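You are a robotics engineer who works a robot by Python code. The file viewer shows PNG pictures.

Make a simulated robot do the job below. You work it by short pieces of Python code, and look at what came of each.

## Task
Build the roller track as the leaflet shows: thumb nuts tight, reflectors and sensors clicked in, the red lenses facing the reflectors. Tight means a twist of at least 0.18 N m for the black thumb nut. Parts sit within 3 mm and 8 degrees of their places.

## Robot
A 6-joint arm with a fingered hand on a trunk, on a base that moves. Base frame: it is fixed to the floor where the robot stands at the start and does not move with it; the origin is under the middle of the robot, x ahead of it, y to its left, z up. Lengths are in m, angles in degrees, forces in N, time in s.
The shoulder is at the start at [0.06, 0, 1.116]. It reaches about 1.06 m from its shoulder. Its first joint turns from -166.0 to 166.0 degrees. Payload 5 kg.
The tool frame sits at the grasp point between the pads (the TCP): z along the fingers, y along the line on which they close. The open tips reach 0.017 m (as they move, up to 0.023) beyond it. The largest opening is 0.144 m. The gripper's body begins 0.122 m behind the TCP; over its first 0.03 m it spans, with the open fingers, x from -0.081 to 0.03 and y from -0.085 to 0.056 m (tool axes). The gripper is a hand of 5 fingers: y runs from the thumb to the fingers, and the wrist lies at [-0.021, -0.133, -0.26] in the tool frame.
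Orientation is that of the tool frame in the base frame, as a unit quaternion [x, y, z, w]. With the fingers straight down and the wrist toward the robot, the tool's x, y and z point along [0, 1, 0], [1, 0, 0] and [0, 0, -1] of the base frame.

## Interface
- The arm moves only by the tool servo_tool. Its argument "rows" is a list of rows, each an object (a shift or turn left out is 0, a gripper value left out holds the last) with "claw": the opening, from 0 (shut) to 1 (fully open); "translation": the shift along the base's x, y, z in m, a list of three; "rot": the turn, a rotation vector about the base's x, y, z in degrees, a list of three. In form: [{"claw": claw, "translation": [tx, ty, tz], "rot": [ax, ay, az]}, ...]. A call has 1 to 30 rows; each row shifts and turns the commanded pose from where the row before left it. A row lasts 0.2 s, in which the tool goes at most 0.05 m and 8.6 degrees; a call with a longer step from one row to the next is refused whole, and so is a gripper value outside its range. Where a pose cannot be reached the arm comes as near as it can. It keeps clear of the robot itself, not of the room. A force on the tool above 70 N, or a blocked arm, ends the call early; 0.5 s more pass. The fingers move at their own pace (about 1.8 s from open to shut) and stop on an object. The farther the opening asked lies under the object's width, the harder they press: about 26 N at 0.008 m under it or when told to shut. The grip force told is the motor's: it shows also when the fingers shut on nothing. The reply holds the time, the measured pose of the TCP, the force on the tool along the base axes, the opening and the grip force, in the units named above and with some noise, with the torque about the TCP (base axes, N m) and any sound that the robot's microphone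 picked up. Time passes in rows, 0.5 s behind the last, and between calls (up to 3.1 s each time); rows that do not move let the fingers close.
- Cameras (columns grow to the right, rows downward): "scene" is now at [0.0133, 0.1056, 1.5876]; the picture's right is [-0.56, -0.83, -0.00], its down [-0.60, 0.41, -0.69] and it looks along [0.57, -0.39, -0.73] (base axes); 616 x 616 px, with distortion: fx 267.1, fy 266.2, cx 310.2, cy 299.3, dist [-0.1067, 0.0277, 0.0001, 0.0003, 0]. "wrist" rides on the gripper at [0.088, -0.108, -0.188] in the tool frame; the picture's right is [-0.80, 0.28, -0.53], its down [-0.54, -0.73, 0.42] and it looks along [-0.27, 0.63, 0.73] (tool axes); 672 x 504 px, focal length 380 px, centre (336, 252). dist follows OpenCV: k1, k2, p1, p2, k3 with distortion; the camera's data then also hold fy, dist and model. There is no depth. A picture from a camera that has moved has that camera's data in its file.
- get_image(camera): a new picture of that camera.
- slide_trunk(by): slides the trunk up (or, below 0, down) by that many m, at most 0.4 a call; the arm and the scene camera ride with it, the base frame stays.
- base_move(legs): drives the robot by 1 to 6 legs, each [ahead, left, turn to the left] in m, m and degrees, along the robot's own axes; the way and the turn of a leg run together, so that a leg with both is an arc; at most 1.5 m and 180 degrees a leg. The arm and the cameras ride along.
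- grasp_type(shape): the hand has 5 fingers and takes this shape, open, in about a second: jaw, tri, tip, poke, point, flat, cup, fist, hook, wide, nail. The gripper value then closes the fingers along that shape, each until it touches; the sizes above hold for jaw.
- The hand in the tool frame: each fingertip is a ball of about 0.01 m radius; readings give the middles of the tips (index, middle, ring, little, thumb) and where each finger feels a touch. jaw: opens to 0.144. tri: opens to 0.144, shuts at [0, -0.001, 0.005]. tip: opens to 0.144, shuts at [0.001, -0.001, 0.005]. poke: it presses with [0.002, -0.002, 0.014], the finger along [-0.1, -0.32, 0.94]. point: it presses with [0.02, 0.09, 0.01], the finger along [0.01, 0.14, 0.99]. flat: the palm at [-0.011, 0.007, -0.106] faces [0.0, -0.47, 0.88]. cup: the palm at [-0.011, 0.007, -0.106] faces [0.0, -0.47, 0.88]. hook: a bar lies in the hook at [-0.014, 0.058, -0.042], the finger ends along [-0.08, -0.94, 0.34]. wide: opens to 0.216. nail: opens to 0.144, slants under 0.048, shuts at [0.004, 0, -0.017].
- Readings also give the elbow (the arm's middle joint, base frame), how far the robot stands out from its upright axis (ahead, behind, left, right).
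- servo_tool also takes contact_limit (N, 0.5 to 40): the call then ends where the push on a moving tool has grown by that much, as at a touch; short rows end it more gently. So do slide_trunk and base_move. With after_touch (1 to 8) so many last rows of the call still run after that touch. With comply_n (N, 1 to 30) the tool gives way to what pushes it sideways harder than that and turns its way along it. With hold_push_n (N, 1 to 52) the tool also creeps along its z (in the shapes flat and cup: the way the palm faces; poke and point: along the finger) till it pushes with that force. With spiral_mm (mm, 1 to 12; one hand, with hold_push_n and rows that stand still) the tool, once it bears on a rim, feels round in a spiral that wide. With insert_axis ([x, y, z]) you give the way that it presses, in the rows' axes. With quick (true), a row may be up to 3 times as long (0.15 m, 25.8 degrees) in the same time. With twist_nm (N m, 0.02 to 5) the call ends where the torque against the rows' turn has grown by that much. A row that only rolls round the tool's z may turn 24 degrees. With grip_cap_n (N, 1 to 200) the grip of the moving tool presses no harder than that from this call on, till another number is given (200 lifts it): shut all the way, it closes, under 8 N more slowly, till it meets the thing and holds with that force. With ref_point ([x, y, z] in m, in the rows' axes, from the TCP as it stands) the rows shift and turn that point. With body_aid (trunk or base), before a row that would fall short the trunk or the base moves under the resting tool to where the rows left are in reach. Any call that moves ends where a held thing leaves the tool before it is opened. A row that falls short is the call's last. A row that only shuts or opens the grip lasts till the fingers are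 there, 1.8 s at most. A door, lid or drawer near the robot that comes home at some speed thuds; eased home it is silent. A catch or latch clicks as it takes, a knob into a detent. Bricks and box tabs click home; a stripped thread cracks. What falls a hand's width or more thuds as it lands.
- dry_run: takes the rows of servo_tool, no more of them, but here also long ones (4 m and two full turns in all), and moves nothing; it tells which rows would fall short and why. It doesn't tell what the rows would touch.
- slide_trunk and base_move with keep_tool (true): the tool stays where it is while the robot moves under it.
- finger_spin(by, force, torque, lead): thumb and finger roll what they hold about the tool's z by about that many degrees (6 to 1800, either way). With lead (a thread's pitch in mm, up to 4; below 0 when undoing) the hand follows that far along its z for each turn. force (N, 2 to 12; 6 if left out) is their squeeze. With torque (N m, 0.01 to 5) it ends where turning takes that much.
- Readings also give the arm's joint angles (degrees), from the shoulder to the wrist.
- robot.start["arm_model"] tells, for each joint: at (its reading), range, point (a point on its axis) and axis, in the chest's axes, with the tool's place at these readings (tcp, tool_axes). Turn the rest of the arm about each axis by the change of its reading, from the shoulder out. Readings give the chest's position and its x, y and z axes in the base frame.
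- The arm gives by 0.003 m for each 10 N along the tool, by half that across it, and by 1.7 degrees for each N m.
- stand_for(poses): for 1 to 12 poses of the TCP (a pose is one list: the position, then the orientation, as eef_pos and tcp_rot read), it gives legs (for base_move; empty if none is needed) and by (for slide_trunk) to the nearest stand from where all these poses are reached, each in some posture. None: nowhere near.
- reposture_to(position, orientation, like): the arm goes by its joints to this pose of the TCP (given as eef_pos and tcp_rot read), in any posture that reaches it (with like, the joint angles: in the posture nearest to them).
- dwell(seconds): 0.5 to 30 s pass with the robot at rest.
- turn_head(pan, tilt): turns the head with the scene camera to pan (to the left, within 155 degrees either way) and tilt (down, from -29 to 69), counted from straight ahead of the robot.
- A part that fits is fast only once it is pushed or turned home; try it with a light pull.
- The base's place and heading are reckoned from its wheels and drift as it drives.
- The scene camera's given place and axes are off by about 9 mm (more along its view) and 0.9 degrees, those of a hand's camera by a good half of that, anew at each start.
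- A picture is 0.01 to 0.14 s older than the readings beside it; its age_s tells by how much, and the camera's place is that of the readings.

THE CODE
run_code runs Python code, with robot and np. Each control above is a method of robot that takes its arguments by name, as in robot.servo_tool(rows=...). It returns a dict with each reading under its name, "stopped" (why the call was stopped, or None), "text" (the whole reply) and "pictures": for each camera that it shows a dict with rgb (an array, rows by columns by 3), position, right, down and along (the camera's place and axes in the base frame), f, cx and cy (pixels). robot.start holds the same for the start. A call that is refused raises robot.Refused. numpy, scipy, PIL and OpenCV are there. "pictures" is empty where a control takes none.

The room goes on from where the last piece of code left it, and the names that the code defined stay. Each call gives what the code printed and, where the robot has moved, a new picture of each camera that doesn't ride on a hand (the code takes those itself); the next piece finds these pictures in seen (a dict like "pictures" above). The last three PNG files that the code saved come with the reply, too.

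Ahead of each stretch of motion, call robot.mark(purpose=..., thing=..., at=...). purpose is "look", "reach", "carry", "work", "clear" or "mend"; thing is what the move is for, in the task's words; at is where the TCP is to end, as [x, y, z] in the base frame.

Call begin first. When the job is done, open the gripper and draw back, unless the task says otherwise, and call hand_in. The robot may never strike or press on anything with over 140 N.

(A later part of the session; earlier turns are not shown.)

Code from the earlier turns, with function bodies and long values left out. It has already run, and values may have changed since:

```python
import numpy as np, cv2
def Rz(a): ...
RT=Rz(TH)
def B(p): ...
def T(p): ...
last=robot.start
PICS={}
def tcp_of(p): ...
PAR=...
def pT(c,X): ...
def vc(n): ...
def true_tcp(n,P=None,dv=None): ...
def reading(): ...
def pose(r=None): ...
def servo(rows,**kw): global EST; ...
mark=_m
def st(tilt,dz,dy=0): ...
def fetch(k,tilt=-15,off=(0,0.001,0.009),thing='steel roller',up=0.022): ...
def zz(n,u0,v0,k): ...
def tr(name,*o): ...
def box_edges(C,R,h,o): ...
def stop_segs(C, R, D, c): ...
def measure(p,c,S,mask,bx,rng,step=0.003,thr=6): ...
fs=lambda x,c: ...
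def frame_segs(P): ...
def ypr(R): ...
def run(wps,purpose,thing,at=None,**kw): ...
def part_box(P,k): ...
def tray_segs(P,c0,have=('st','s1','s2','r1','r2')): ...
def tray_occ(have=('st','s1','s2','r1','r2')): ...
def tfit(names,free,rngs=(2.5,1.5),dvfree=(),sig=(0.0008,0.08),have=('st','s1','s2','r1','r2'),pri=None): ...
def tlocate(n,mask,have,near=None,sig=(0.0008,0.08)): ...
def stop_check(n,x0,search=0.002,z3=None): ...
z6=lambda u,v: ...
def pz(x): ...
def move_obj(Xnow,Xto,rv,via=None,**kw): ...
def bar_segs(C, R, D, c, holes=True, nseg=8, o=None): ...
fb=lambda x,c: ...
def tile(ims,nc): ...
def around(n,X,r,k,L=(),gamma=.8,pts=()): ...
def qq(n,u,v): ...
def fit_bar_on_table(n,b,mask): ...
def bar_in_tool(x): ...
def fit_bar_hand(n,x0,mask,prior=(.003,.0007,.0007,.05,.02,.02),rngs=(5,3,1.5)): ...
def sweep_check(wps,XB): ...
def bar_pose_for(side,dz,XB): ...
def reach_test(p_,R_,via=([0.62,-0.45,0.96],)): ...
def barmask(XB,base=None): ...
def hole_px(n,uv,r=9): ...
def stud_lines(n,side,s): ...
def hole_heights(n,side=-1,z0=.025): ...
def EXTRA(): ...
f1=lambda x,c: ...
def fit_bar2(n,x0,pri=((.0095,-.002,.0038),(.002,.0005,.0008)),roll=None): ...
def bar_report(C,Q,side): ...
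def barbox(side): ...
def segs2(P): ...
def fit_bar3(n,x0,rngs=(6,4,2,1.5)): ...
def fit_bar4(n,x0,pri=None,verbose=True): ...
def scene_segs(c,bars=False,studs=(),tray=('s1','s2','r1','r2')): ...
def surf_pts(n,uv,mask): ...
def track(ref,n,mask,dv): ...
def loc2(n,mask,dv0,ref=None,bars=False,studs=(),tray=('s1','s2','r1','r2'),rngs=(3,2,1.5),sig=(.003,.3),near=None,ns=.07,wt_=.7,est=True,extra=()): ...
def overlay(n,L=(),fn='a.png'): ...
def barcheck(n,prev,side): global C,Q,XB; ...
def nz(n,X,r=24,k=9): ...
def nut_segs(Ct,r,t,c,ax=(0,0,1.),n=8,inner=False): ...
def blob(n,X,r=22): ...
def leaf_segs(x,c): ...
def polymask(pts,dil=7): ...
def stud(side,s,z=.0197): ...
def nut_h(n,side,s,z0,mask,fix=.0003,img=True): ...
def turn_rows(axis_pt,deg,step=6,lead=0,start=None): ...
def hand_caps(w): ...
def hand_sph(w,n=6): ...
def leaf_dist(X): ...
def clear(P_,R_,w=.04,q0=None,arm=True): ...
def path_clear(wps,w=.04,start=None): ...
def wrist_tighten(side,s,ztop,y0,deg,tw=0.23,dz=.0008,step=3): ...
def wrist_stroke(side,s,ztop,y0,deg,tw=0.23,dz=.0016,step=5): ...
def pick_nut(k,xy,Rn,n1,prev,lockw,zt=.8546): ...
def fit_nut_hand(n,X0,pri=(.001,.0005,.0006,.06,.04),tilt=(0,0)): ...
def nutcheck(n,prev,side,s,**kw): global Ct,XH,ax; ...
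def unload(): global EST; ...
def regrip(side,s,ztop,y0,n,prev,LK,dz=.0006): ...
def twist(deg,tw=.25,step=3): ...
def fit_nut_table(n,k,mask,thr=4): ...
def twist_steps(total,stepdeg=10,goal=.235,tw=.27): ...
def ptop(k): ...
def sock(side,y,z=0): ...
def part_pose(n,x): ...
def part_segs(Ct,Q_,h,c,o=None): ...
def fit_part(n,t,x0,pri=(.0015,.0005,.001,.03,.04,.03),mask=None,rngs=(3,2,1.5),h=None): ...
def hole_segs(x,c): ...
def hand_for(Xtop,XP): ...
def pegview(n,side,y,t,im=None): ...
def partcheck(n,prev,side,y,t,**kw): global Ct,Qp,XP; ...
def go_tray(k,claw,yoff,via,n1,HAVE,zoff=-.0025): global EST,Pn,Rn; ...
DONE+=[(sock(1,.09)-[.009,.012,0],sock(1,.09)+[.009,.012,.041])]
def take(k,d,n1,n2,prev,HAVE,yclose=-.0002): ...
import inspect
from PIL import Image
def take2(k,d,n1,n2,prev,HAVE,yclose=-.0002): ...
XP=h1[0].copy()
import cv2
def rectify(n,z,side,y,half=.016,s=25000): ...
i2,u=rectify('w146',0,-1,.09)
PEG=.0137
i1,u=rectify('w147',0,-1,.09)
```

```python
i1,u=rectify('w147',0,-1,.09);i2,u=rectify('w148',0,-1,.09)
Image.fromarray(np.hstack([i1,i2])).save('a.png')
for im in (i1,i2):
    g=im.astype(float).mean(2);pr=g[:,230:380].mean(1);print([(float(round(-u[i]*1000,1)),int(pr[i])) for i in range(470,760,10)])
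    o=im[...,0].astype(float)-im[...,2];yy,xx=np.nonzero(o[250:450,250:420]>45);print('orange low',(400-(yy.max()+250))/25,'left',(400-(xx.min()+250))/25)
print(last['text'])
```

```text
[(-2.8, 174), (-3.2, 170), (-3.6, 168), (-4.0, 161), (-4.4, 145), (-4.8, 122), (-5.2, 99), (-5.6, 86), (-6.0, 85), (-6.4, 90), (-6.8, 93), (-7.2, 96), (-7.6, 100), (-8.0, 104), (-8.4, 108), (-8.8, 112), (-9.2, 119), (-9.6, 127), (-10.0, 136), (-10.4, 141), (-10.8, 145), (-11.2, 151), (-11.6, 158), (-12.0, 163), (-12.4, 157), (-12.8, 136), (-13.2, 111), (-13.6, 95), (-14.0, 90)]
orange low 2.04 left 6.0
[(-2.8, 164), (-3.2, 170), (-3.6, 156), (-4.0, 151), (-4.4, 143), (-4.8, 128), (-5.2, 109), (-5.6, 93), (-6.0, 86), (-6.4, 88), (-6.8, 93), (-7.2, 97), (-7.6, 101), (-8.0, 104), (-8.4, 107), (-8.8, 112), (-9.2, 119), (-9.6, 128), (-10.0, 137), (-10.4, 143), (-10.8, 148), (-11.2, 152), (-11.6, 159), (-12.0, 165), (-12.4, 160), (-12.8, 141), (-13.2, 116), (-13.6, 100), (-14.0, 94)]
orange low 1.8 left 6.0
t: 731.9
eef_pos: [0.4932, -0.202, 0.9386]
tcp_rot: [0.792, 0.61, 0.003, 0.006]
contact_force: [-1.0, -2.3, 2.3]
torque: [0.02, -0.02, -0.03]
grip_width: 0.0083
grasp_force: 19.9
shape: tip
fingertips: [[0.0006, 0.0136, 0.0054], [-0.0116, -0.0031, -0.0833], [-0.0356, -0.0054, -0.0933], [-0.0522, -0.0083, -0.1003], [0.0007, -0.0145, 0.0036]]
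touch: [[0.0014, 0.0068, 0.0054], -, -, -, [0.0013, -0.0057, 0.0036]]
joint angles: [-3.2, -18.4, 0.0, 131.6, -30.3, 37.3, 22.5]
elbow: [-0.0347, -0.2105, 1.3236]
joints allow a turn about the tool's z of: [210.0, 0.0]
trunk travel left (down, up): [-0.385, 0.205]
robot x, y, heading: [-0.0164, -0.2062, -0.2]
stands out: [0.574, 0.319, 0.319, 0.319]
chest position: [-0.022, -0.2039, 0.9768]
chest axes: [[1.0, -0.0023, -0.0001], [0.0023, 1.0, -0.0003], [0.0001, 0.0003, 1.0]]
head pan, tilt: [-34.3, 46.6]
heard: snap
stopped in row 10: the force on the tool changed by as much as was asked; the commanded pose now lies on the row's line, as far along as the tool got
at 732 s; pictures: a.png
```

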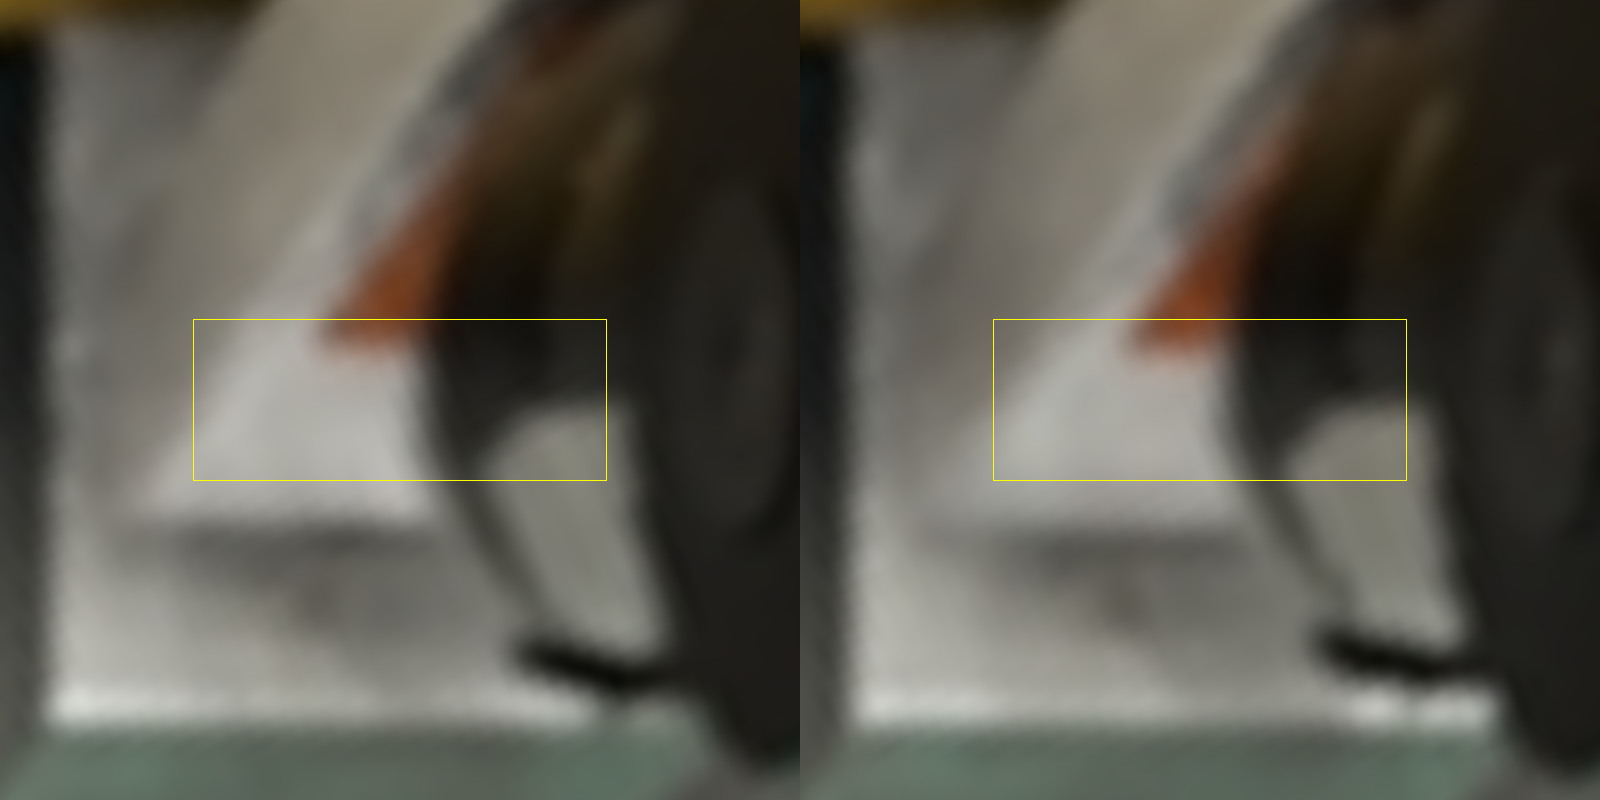

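```python
r=servo([dict(translation=list(B([0,-.0008,-.0015])))]+[dict(translation=[0,0,-.0013]) for _ in range(3)]+[dict(translation=[0,0,0])]*3,contact_limit=16)
print(r.get('mean force'))
e=partcheck('w149','w148',-1,.09,'r',tray=None,ref='w148')
i3,u=rectify('w149',0,-1,.09)
Image.fromarray(np.hstack([i2,i3])).save('a.png')
for im in (i2,i3):
    g=im.astype(float).mean(2);pr=g[:,230:380].mean(1);print([(float(round(-u[i]*1000,1)),int(pr[i])) for i in range(470,760,10)])
    o=im[...,0].astype(float)-im[...,2];yy,xx=np.nonzero(o[250:450,250:420]>45);print('orange low',(400-(yy.max()+250))/25,'left',(400-(xx.min()+250))/25)
print([ (n,T(tcp_of(PICS[n])[0]).round(4)) for n in ('w144g','w145','w146','w147','w148','w149','w135','w138','w139','w140','w141')])
```

```text
t=733.4 T=[ 0.5282 -0.0767  0.9385] ypr=[-0.45 -0.58  0.21] F=[-2.2  0.2 11.4] tq=[-0.02  0.    0.  ] w=0.0083 gf=19.7 stop=None
    mean force: [-1.75, -0.36, 10.84] | touch: [[0.0007, 0.0057, 0.0048], -, -, -, [0.0018, -0.0055, 0.0039]]
[-1.75, -0.36, 10.84]
w149 dv mm [0.9 0.5 0.7] deg [0.03 0.08 0.04] res 0.26 577 klt 94 0.03
w149 part in tool [-0.3 -0.5 -2.3] [-0.1 -0.4  0.8] 0.23 37 world rot [-0.1 -0.6 -0.7]
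peg end - socket mouth mm [  0.7  -0.4 -12.7] body bottom above socket 1.0
[(-2.8, 164), (-3.2, 170), (-3.6, 156), (-4.0, 151), (-4.4, 143), (-4.8, 128), (-5.2, 109), (-5.6, 93), (-6.0, 86), (-6.4, 88), (-6.8, 93), (-7.2, 97), (-7.6, 101), (-8.0, 104), (-8.4, 107), (-8.8, 112), (-9.2, 119), (-9.6, 128), (-10.0, 137), (-10.4, 143), (-10.8, 148), (-11.2, 152), (-11.6, 159), (-12.0, 165), (-12.4, 160), (-12.8, 141), (-13.2, 116), (-13.6, 100), (-14.0, 94)]
orange low 1.8 left 6.0
[(-2.8, 161), (-3.2, 170), (-3.6, 153), (-4.0, 149), (-4.4, 141), (-4.8, 126), (-5.2, 106), (-5.6, 89), (-6.0, 82), (-6.4, 83), (-6.8, 88), (-7.2, 93), (-7.6, 97), (-8.0, 100), (-8.4, 103), (-8.8, 108), (-9.2, 115), (-9.6, 123), (-10.0, 132), (-10.4, 138), (-10.8, 143), (-11.2, 148), (-11.6, 156), (-12.0, 161), (-12.4, 155), (-12.8, 136), (-13.2, 112), (-13.6, 97), (-14.0, 92)]
orange low 1.84 left 6.0
[('w144g', array([ 0.6603, -0.4823,  0.8973])), ('w145', array([ 0.5273, -0.0751,  0.9588])), ('w146', array([ 0.5281, -0.0761,  0.9515])), ('w147', array([ 0.5278, -0.0761,  0.9407])), ('w148', array([ 0.5288, -0.0755,  0.9384])), ('w149', array([ 0.5282, -0.0767,  0.9385])), ('w135', array([ 0.7047, -0.5334,  0.8948])), ('w138', array([ 0.6854, -0.2762,  0.9563])), ('w139', array([ 0.6861, -0.2786,  0.9399])), ('w140', array([ 0.6856, -0.279 ,  0.9371])), ('w141', array([ 0.6851, -0.2783,  0.938 ]))]
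at 733 s; pictures: scene, a.png
```

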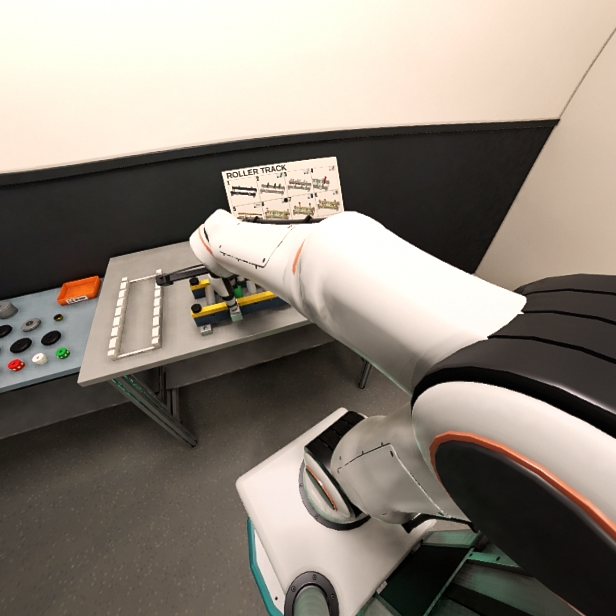

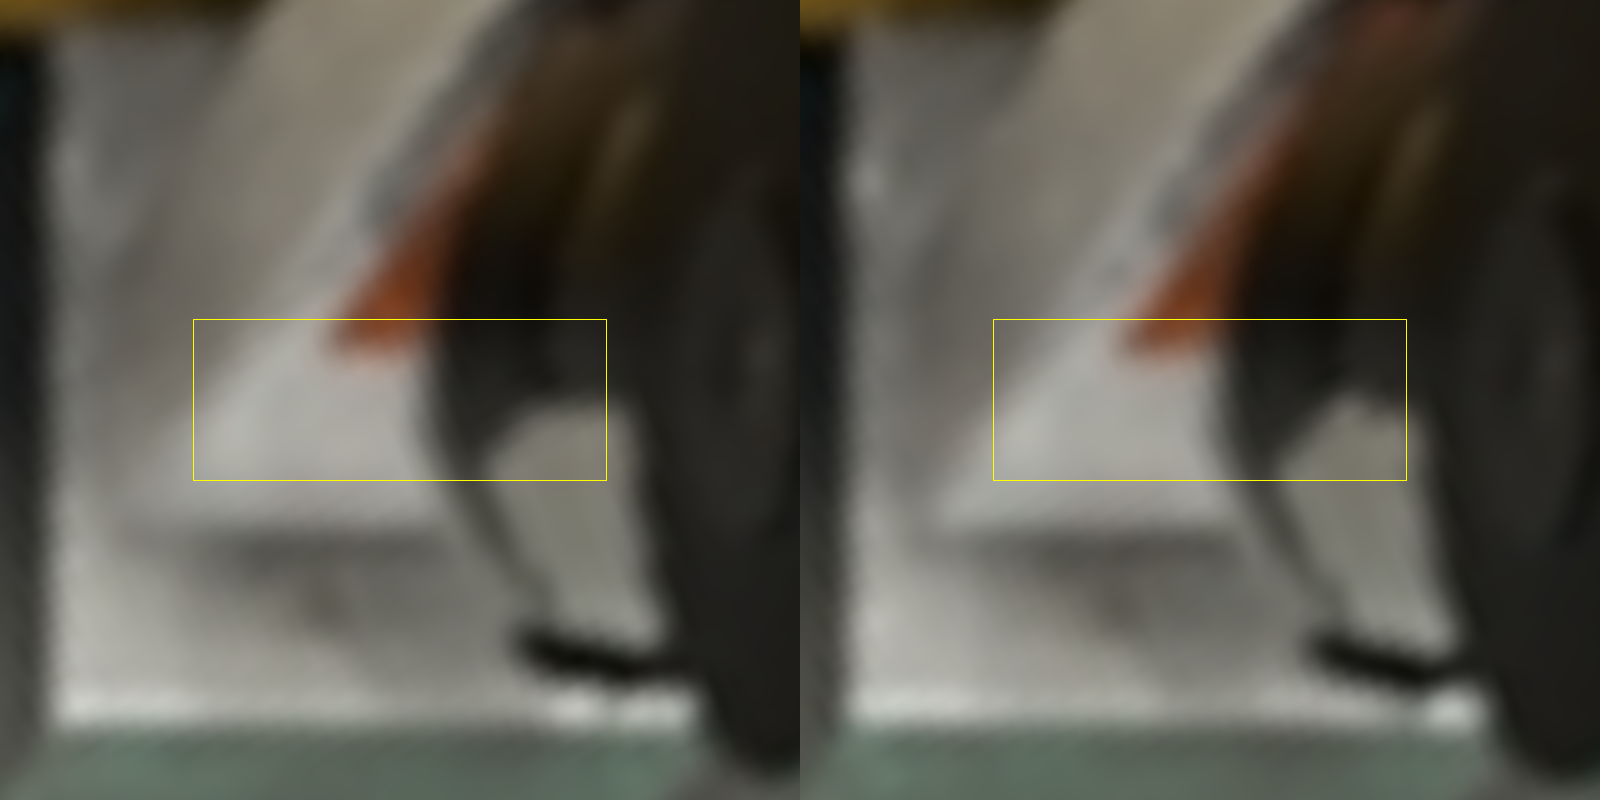

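```python
r=servo([dict(translation=list(B([-.0005,0,.004]))),dict(translation=[0,0,.0025]),dict(translation=[0,0,.0015])]+[dict(translation=[0,0,0])]*3)
print(r.get('mean force'))
e=partcheck('w150','w149',-1,.09,'r',tray=None,ref='w149')
i4,u=rectify('w150',0,-1,.09)
Image.fromarray(np.hstack([i3,i4])).save('a.png')
```

```text
t=734.7 T=[ 0.5291 -0.0764  0.9386] ypr=[-0.46 -0.35  0.16] F=[ 1.7  1.3 -4.2] tq=[ 0.01 -0.01 -0.01] w=0.0083 gf=19.8 stop=None
    mean force: [2.33, 0.63, -3.42] | touch: [[0.0008, 0.0067, 0.0042], -, -, -, [0.0012, -0.0052, 0.0046]]
[2.33, 0.63, -3.42]
w150 dv mm [-0.3  0.3  1.2] deg [-0.04  0.1   0.06] res 0.26 577 klt 87 0.06
w150 part in tool [-0.1 -0.5 -2.2] [-0.3 -0.4  0.8] 0.19 36 world rot [-0.3 -0.6 -0.6]
peg end - socket mouth mm [  0.3  -0.4 -12.1] body bottom above socket 1.6
at 735 s; pictures: scene, a.png
```

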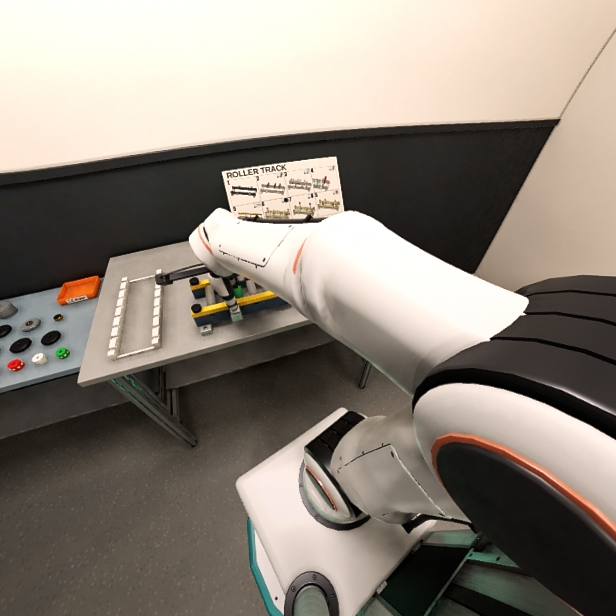

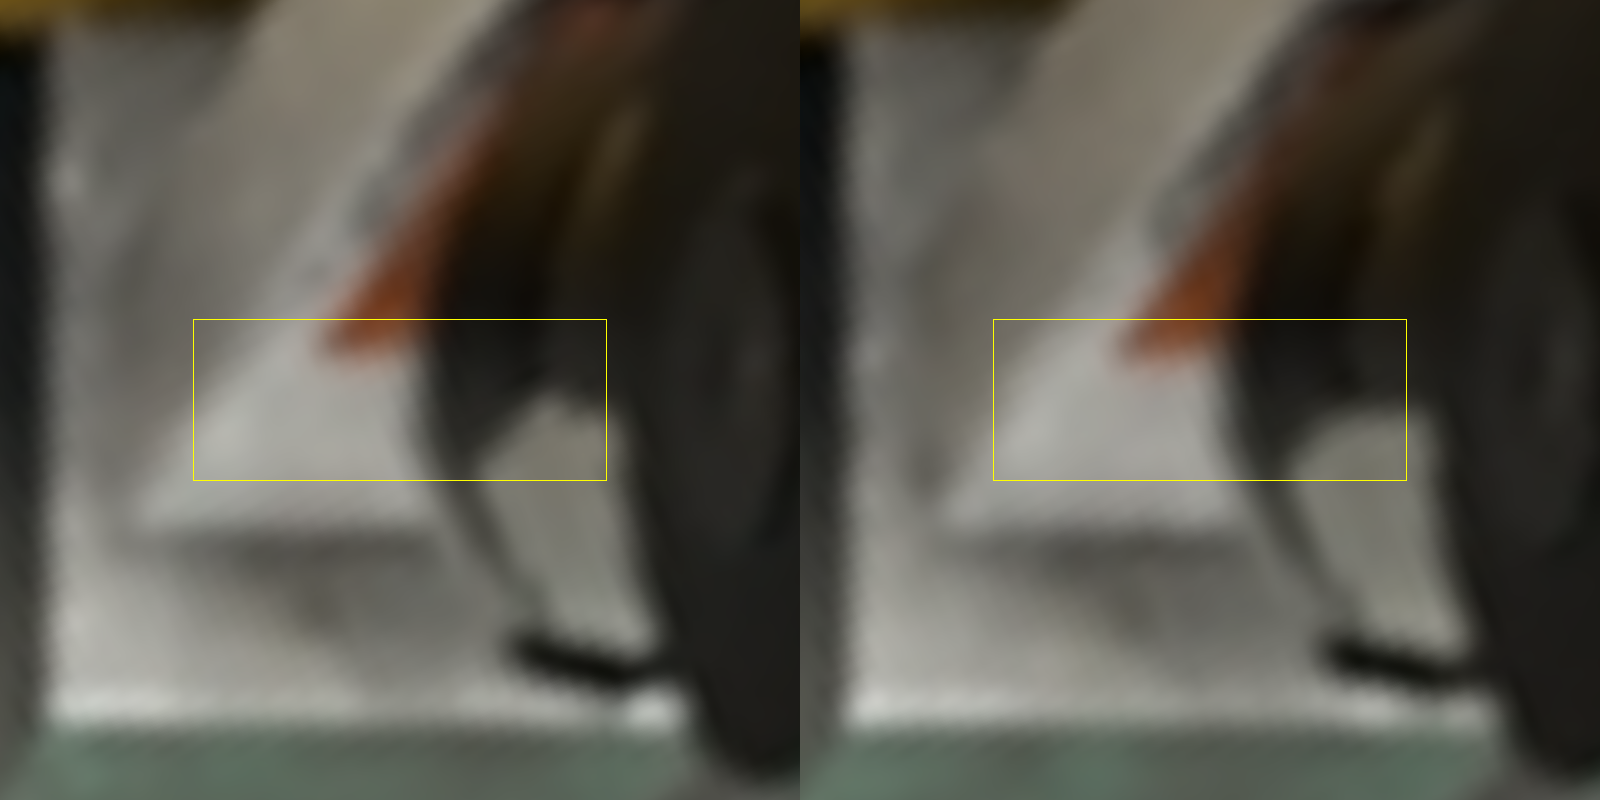

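```python
DONE.append((sock(-1,.09)-[.007,.013,0],sock(-1,.09)+[.007,.013,.041]))
HAVE=('r2',)
d=go_tray('r2',.125,-.0006,[(.54,-.115,.972),(.625,-.39,.968)],'w151',HAVE)
```

```text
t=736.8 T=[ 0.5268 -0.0766  0.942 ] ypr=[-0.54 -0.32  0.02] F=[-0.2 -0.6 -1.1] tq=[ 0.02 -0.04 -0.01] w=0.0175 gf=0.0 stop=None
t=741.0 T=[ 0.6597 -0.5341  0.9203] ypr=[-0.49 -0.24 -0.38] F=[-0.7  0.8  0.6] tq=[-0.03  0.    0.02] w=0.016 gf=0.2 stop=None
w151 dv mm [ 2.2  0.5 -0.1] deg [ 0.09  0.01 -0.03] res 0.31 115 klt 0 
to grasp [-0.0013  0.0009 -0.0239]
at 741 s; pictures: scene, b.png
```

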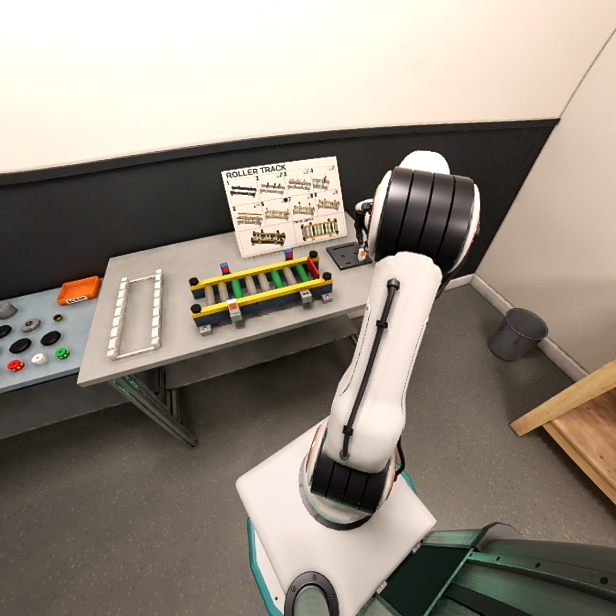

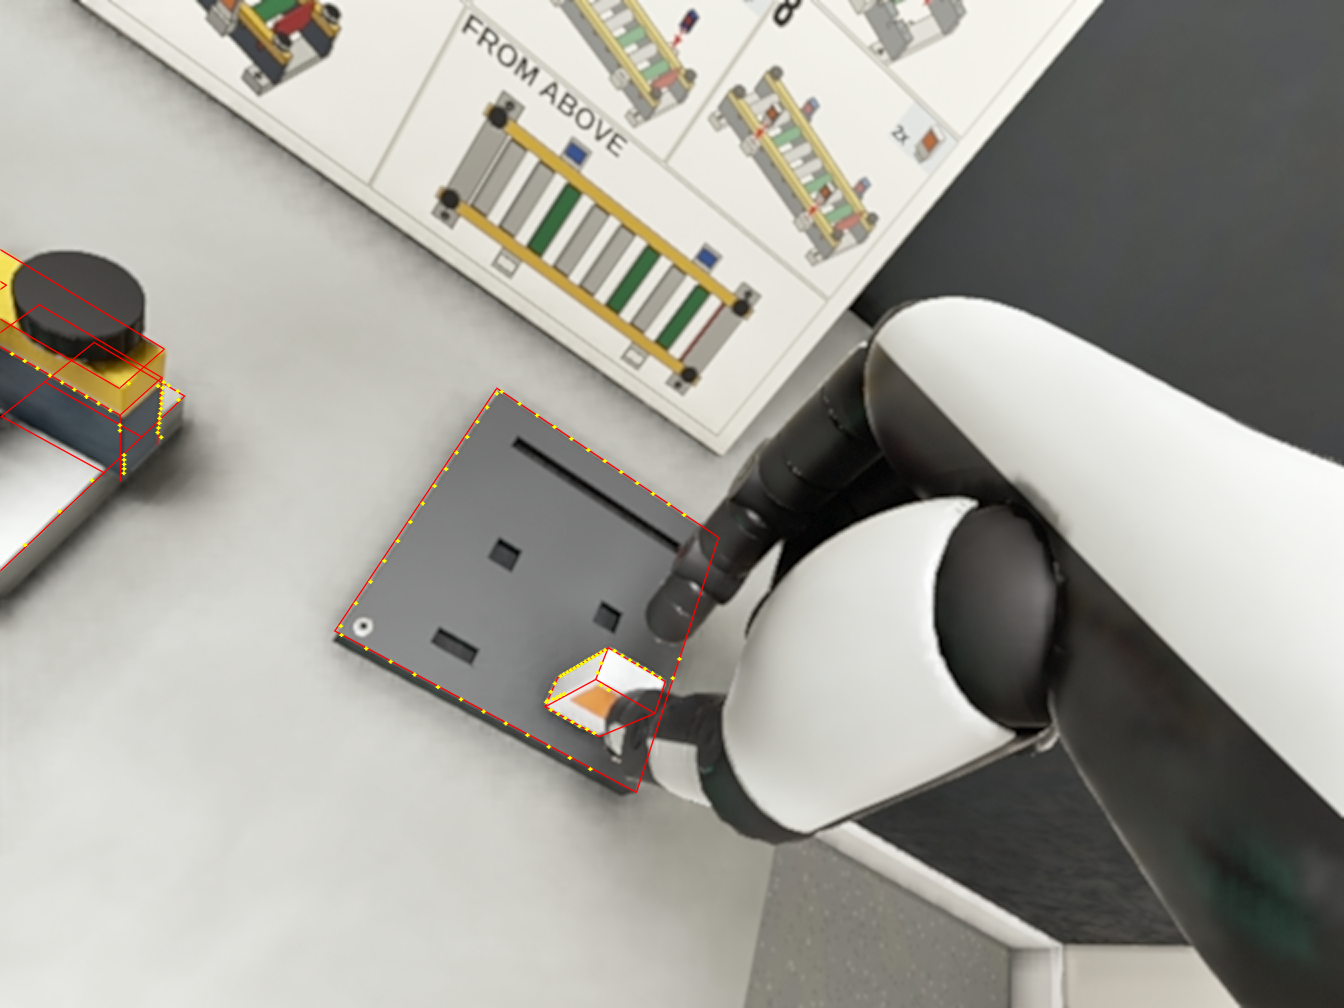

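```python
src=inspect.getsource(take2).replace("tray=rest or ('none',)*0 or HAVE[:0] or None","tray=rest")
exec(src)
g2,h2=take2('r2',d,'w152','w153','w151',HAVE)
```

```text
t=742.7 T=[ 0.6585 -0.5324  0.8959] ypr=[-0.48 -0.03 -0.19] F=[-0.  -0.7 -0.6] tq=[ 0.   -0.01 -0.01] w=0.016 gf=0.1 stop=None
w152 dv mm [ 1.2  1.3 -0.2] deg [ 0.01 -0.13 -0.  ] res 0.31 106 klt 102 0.07
top in tool [-0.0012 -0.0002 -0.0027]
t=744.4 T=[ 0.6603 -0.5325  0.8966] ypr=[-0.44 -0.13 -0.28] F=[ 0.7 -0.6 -0.2] tq=[ 0.01 -0.03  0.02] w=0.008 gf=16.2 stop=None
    mean force: [0.0, 0.03, -0.17] | touch: [[0.0014, 0.0074, 0.005], -, -, -, [0.0, -0.0052, 0.0037]]
[0.0007, 0.0133, 0.0046] [0.0005, -0.0141, 0.0048]
w153g dv mm [ 0.7  0.1 -0.5] deg [ 0.11 -0.   -0.12] res 0.3 72 klt 122 0.06
w153g part in tool [-0.  -0.2 -3.3] [ 1.2  0.7 -1.4] 0.13 35 world rot [0.5 1.1 1.4]
   bias [ -0.4   0.4 -53.6] top [ 0.7 -0.1  0.5]
t=746.5 T=[ 0.6595 -0.532   0.9241] ypr=[-0.47 -0.09 -0.22] F=[-0.2 -0.4 -1. ] tq=[ 0.03 -0.    0.02] w=0.0077 gf=16.0 stop=None
    touch: [[0.0013, 0.0067, 0.005], -, -, -, [0.0003, -0.0047, 0.004]]
w153 dv mm [ 1.2 -0.1 -0.4] deg [ 0.02  0.   -0.1 ] res 0.31 83 klt 129 0.1
w153 part in tool [-0.1 -0.2 -3.2] [ 1.9  1.1 -2. ] 0.15 32 world rot [0.9 1.8 2. ]
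at 747 s; pictures: scene, a.png
```

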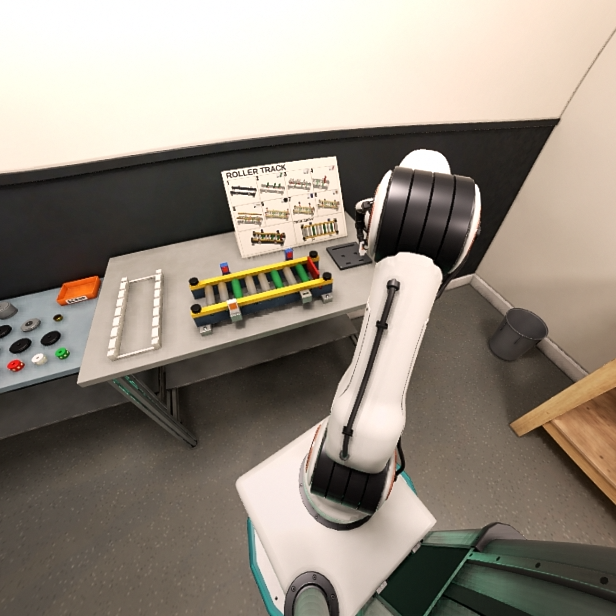

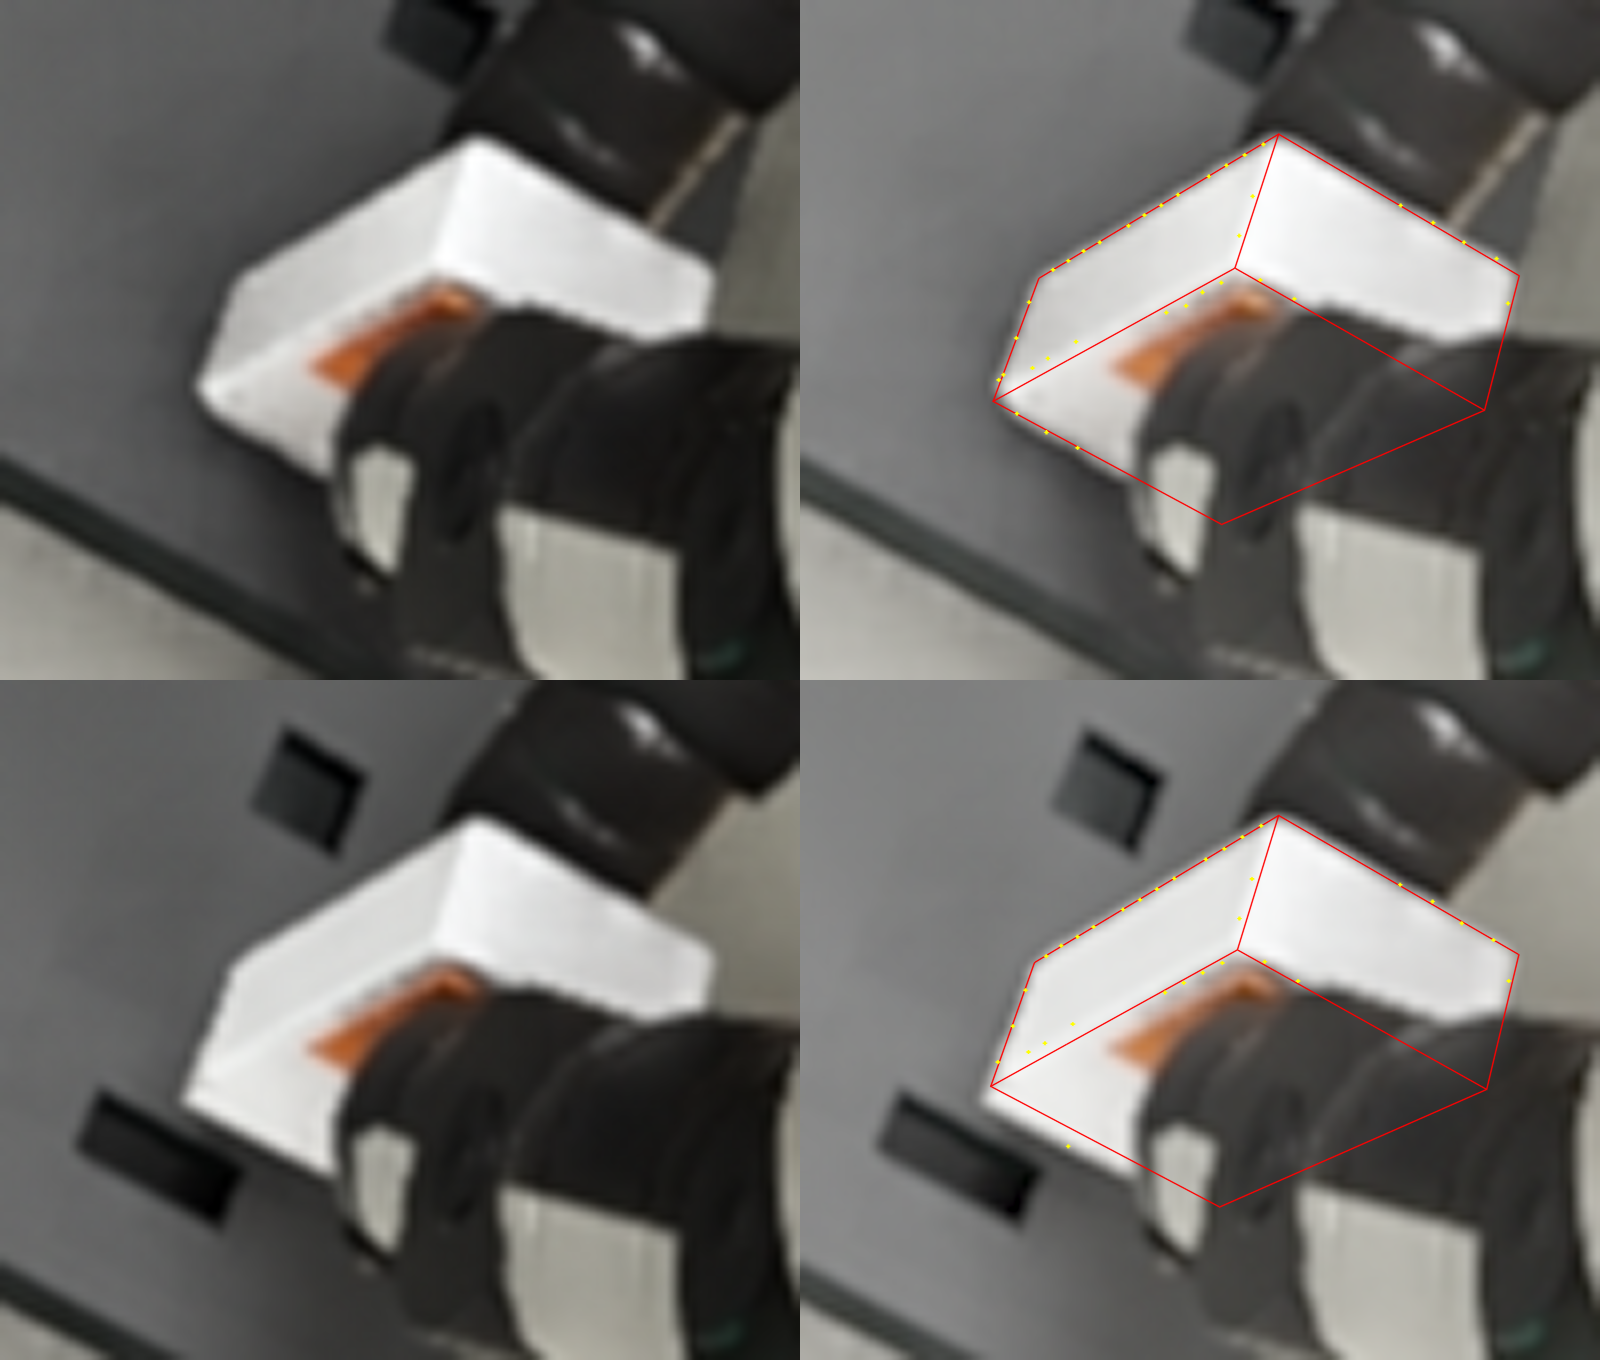

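```python
p7,R7=true_tcp('w147');print('r1 in slot: tcp - socket',((p7-sock(-1,.09))*1000).round(1),ypr(RT@R7))
XP=h2[0].copy();XP[3:]=np.radians([.3,.3,0]);XPu=XP.copy()
Pt,Rt=hand_for(sock(-1,-.11,.0404+PEG+.005),XPu);Pt=Pt+[-.0001,-.0002,0];print(((Pt-sock(-1,-.11))*1000).round(1),ypr(Rt))
p,R=pose();p=T(p)
wps=[(p+[-.003,.004,.028],R),(np.array([.63,-.48,.985]),Rt),(np.array([.57,-.38,.997]),Rt),(np.array([.532,-.30,.99]),Rt),(Pt+[0,-.003,.014],Rt),(Pt,Rt)]
r=run(wps,'carry','white reflector',sock(-1,-.11,.042),v=.035,still=1)
e=partcheck('w154',[.0012,0,.0005,0,.1,.1],-1,-.11,'r',tray=None);overlay('w154',fn='b.png')
i5,u=rectify('w154',0,-1,-.11);i6,u=rectify('w154',float(e[2]),-1,-.11);i7,u=rectify('w146',0,-1,.09)
Image.fromarray(np.hstack([i5,i6,i7])).resize((1950,650)).save('c.png')
```

```text
r1 in slot: tcp - socket [-0.1  0.3 41.1] [-0.4232 -0.3191  0.0064]
[ 0.1 -0.1 55.9] [-0.5564 -0.3    -0.3   ]
t=750.3 T=[ 0.5248 -0.2776  0.9567] ypr=[-0.44 -0.08 -0.2 ] F=[-0.3 -0.3 -0.4] tq=[-0.    0.02 -0.04] w=0.0073 gf=15.9 stop=None
    touch: [[0.0012, 0.0066, 0.0051], -, -, -, [0.0006, -0.005, 0.0043]]
w154 dv mm [1.5 0.2 0.2] deg [ 0.01 -0.05  0.08] res 0.15 414 klt 0 
w154 part in tool [-0.1 -0.2 -3.2] [ 0.5  0.5 -0.8] 0.3 35 world rot [0.3 0.4 1. ]
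peg end - socket mouth mm [-0.3 -1.   6.1] body bottom above socket 19.8
at 750 s; pictures: scene, a.png, b.png, c.png
```

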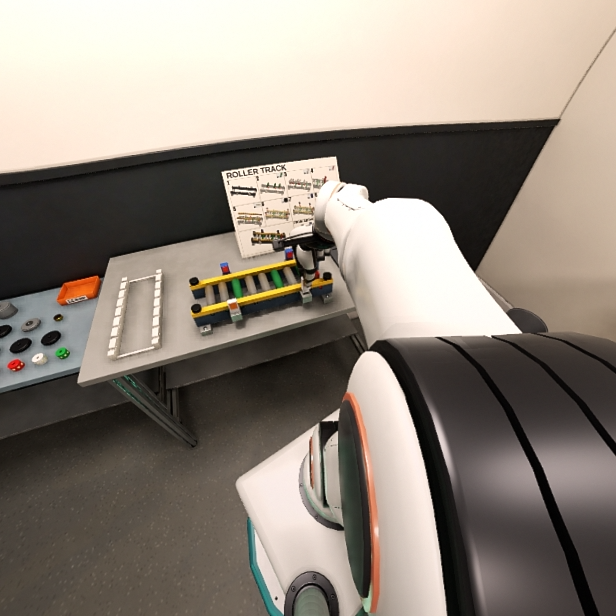

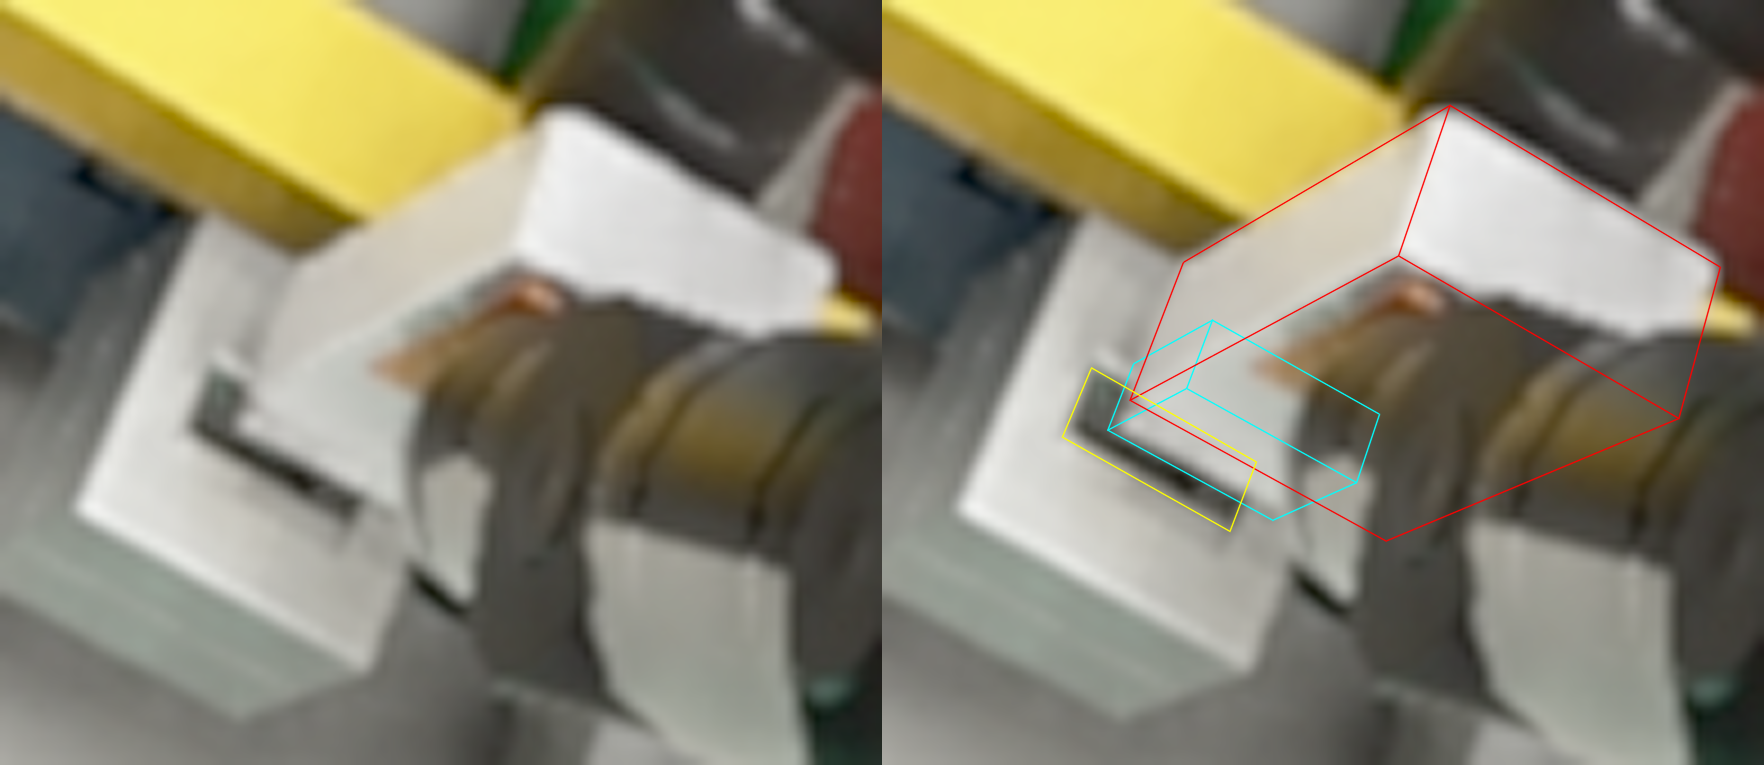

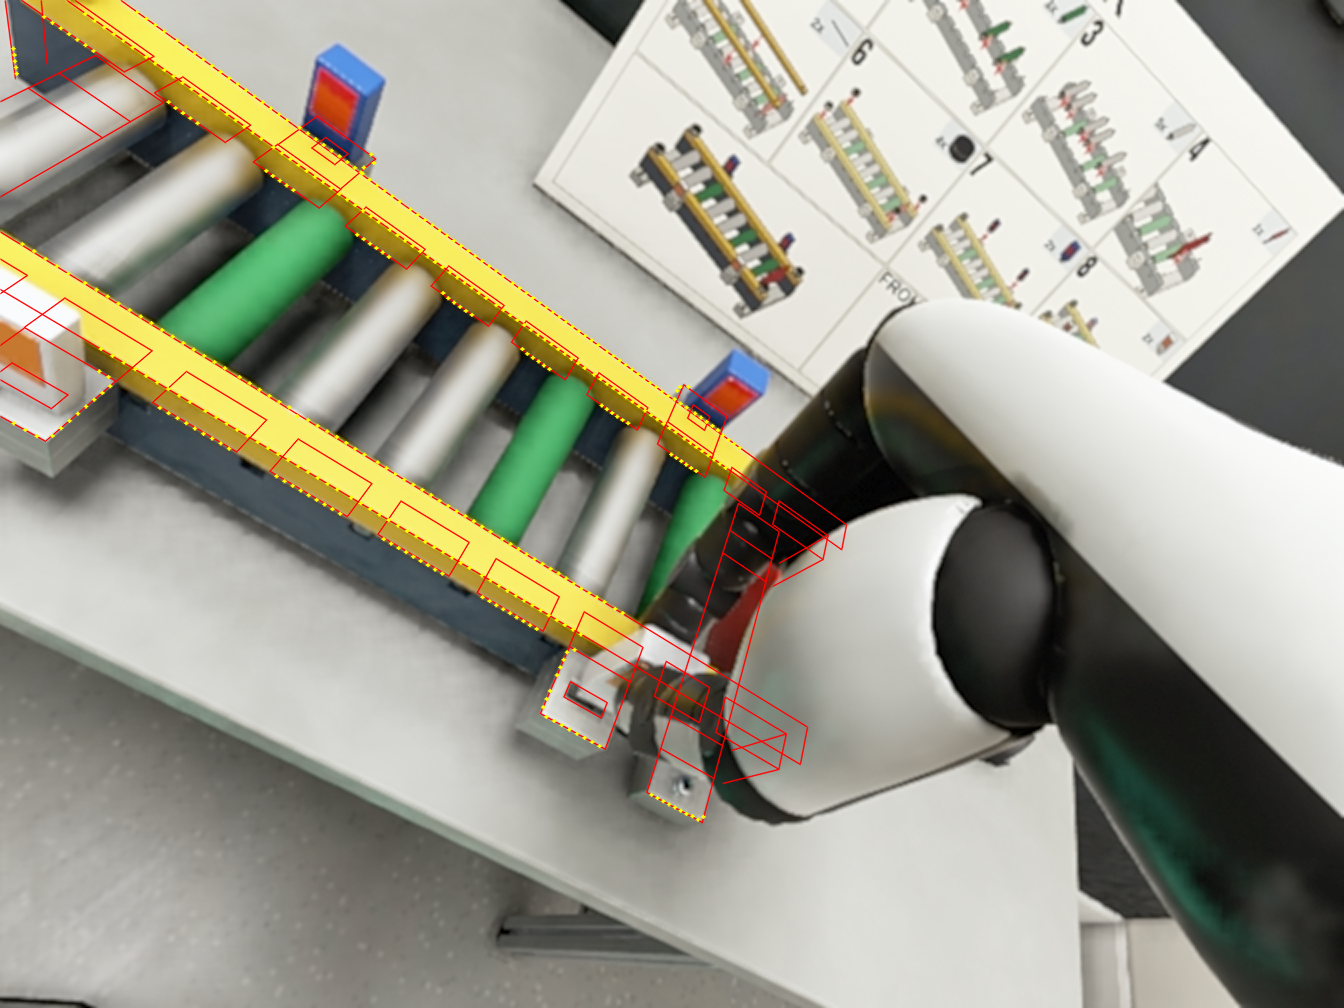

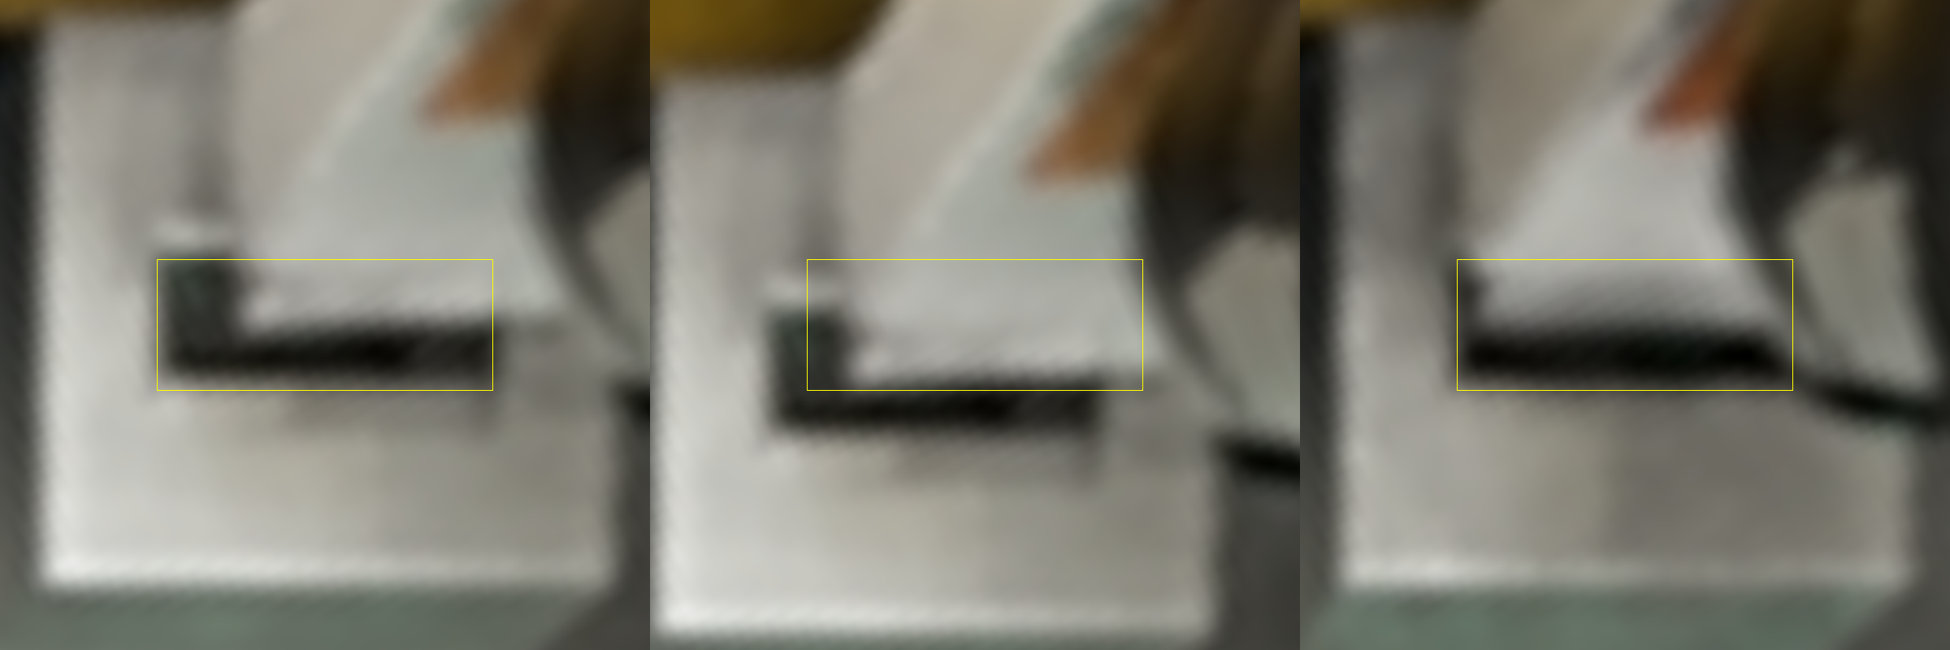

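```python
r=servo([dict(translation=list(B([.0003,.0012,-.002]))),dict(translation=[0,0,-.002])]+[dict(translation=[0,0,-.0015]) for _ in range(8)]+[dict(translation=[0,0,-.001])],contact_limit=2.5)
e=partcheck('w155','w154',-1,-.11,'r',tray=None,ref='w154')
i5,u=rectify('w155',0,-1,-.11);Image.fromarray(np.hstack([i5,i1])).save('b.png')
```

```text
t=752.8 T=[ 0.5278 -0.2758  0.9392] ypr=[-0.53 -0.14 -0.3 ] F=[-0.8  0.4 -0.2] tq=[0. 0. 0.] w=0.0073 gf=15.6 stop=None
    touch: [[0.0013, 0.0071, 0.0058], -, -, -, [-0.0007, -0.0041, 0.0037]]
w155 dv mm [-0.7 -0.1  0.1] deg [ 0.05 -0.03  0.13] res 0.19 360 klt 150 0.06
w155 part in tool [-0.3 -0.1 -3.3] [ 0.1  0.2 -0.8] 0.22 32 world rot [-0.  -0.1  1. ]
peg end - socket mouth mm [  1.1   0.1 -11.5] body bottom above socket 2.2
at 753 s; pictures: scene, a.png, b.png
```

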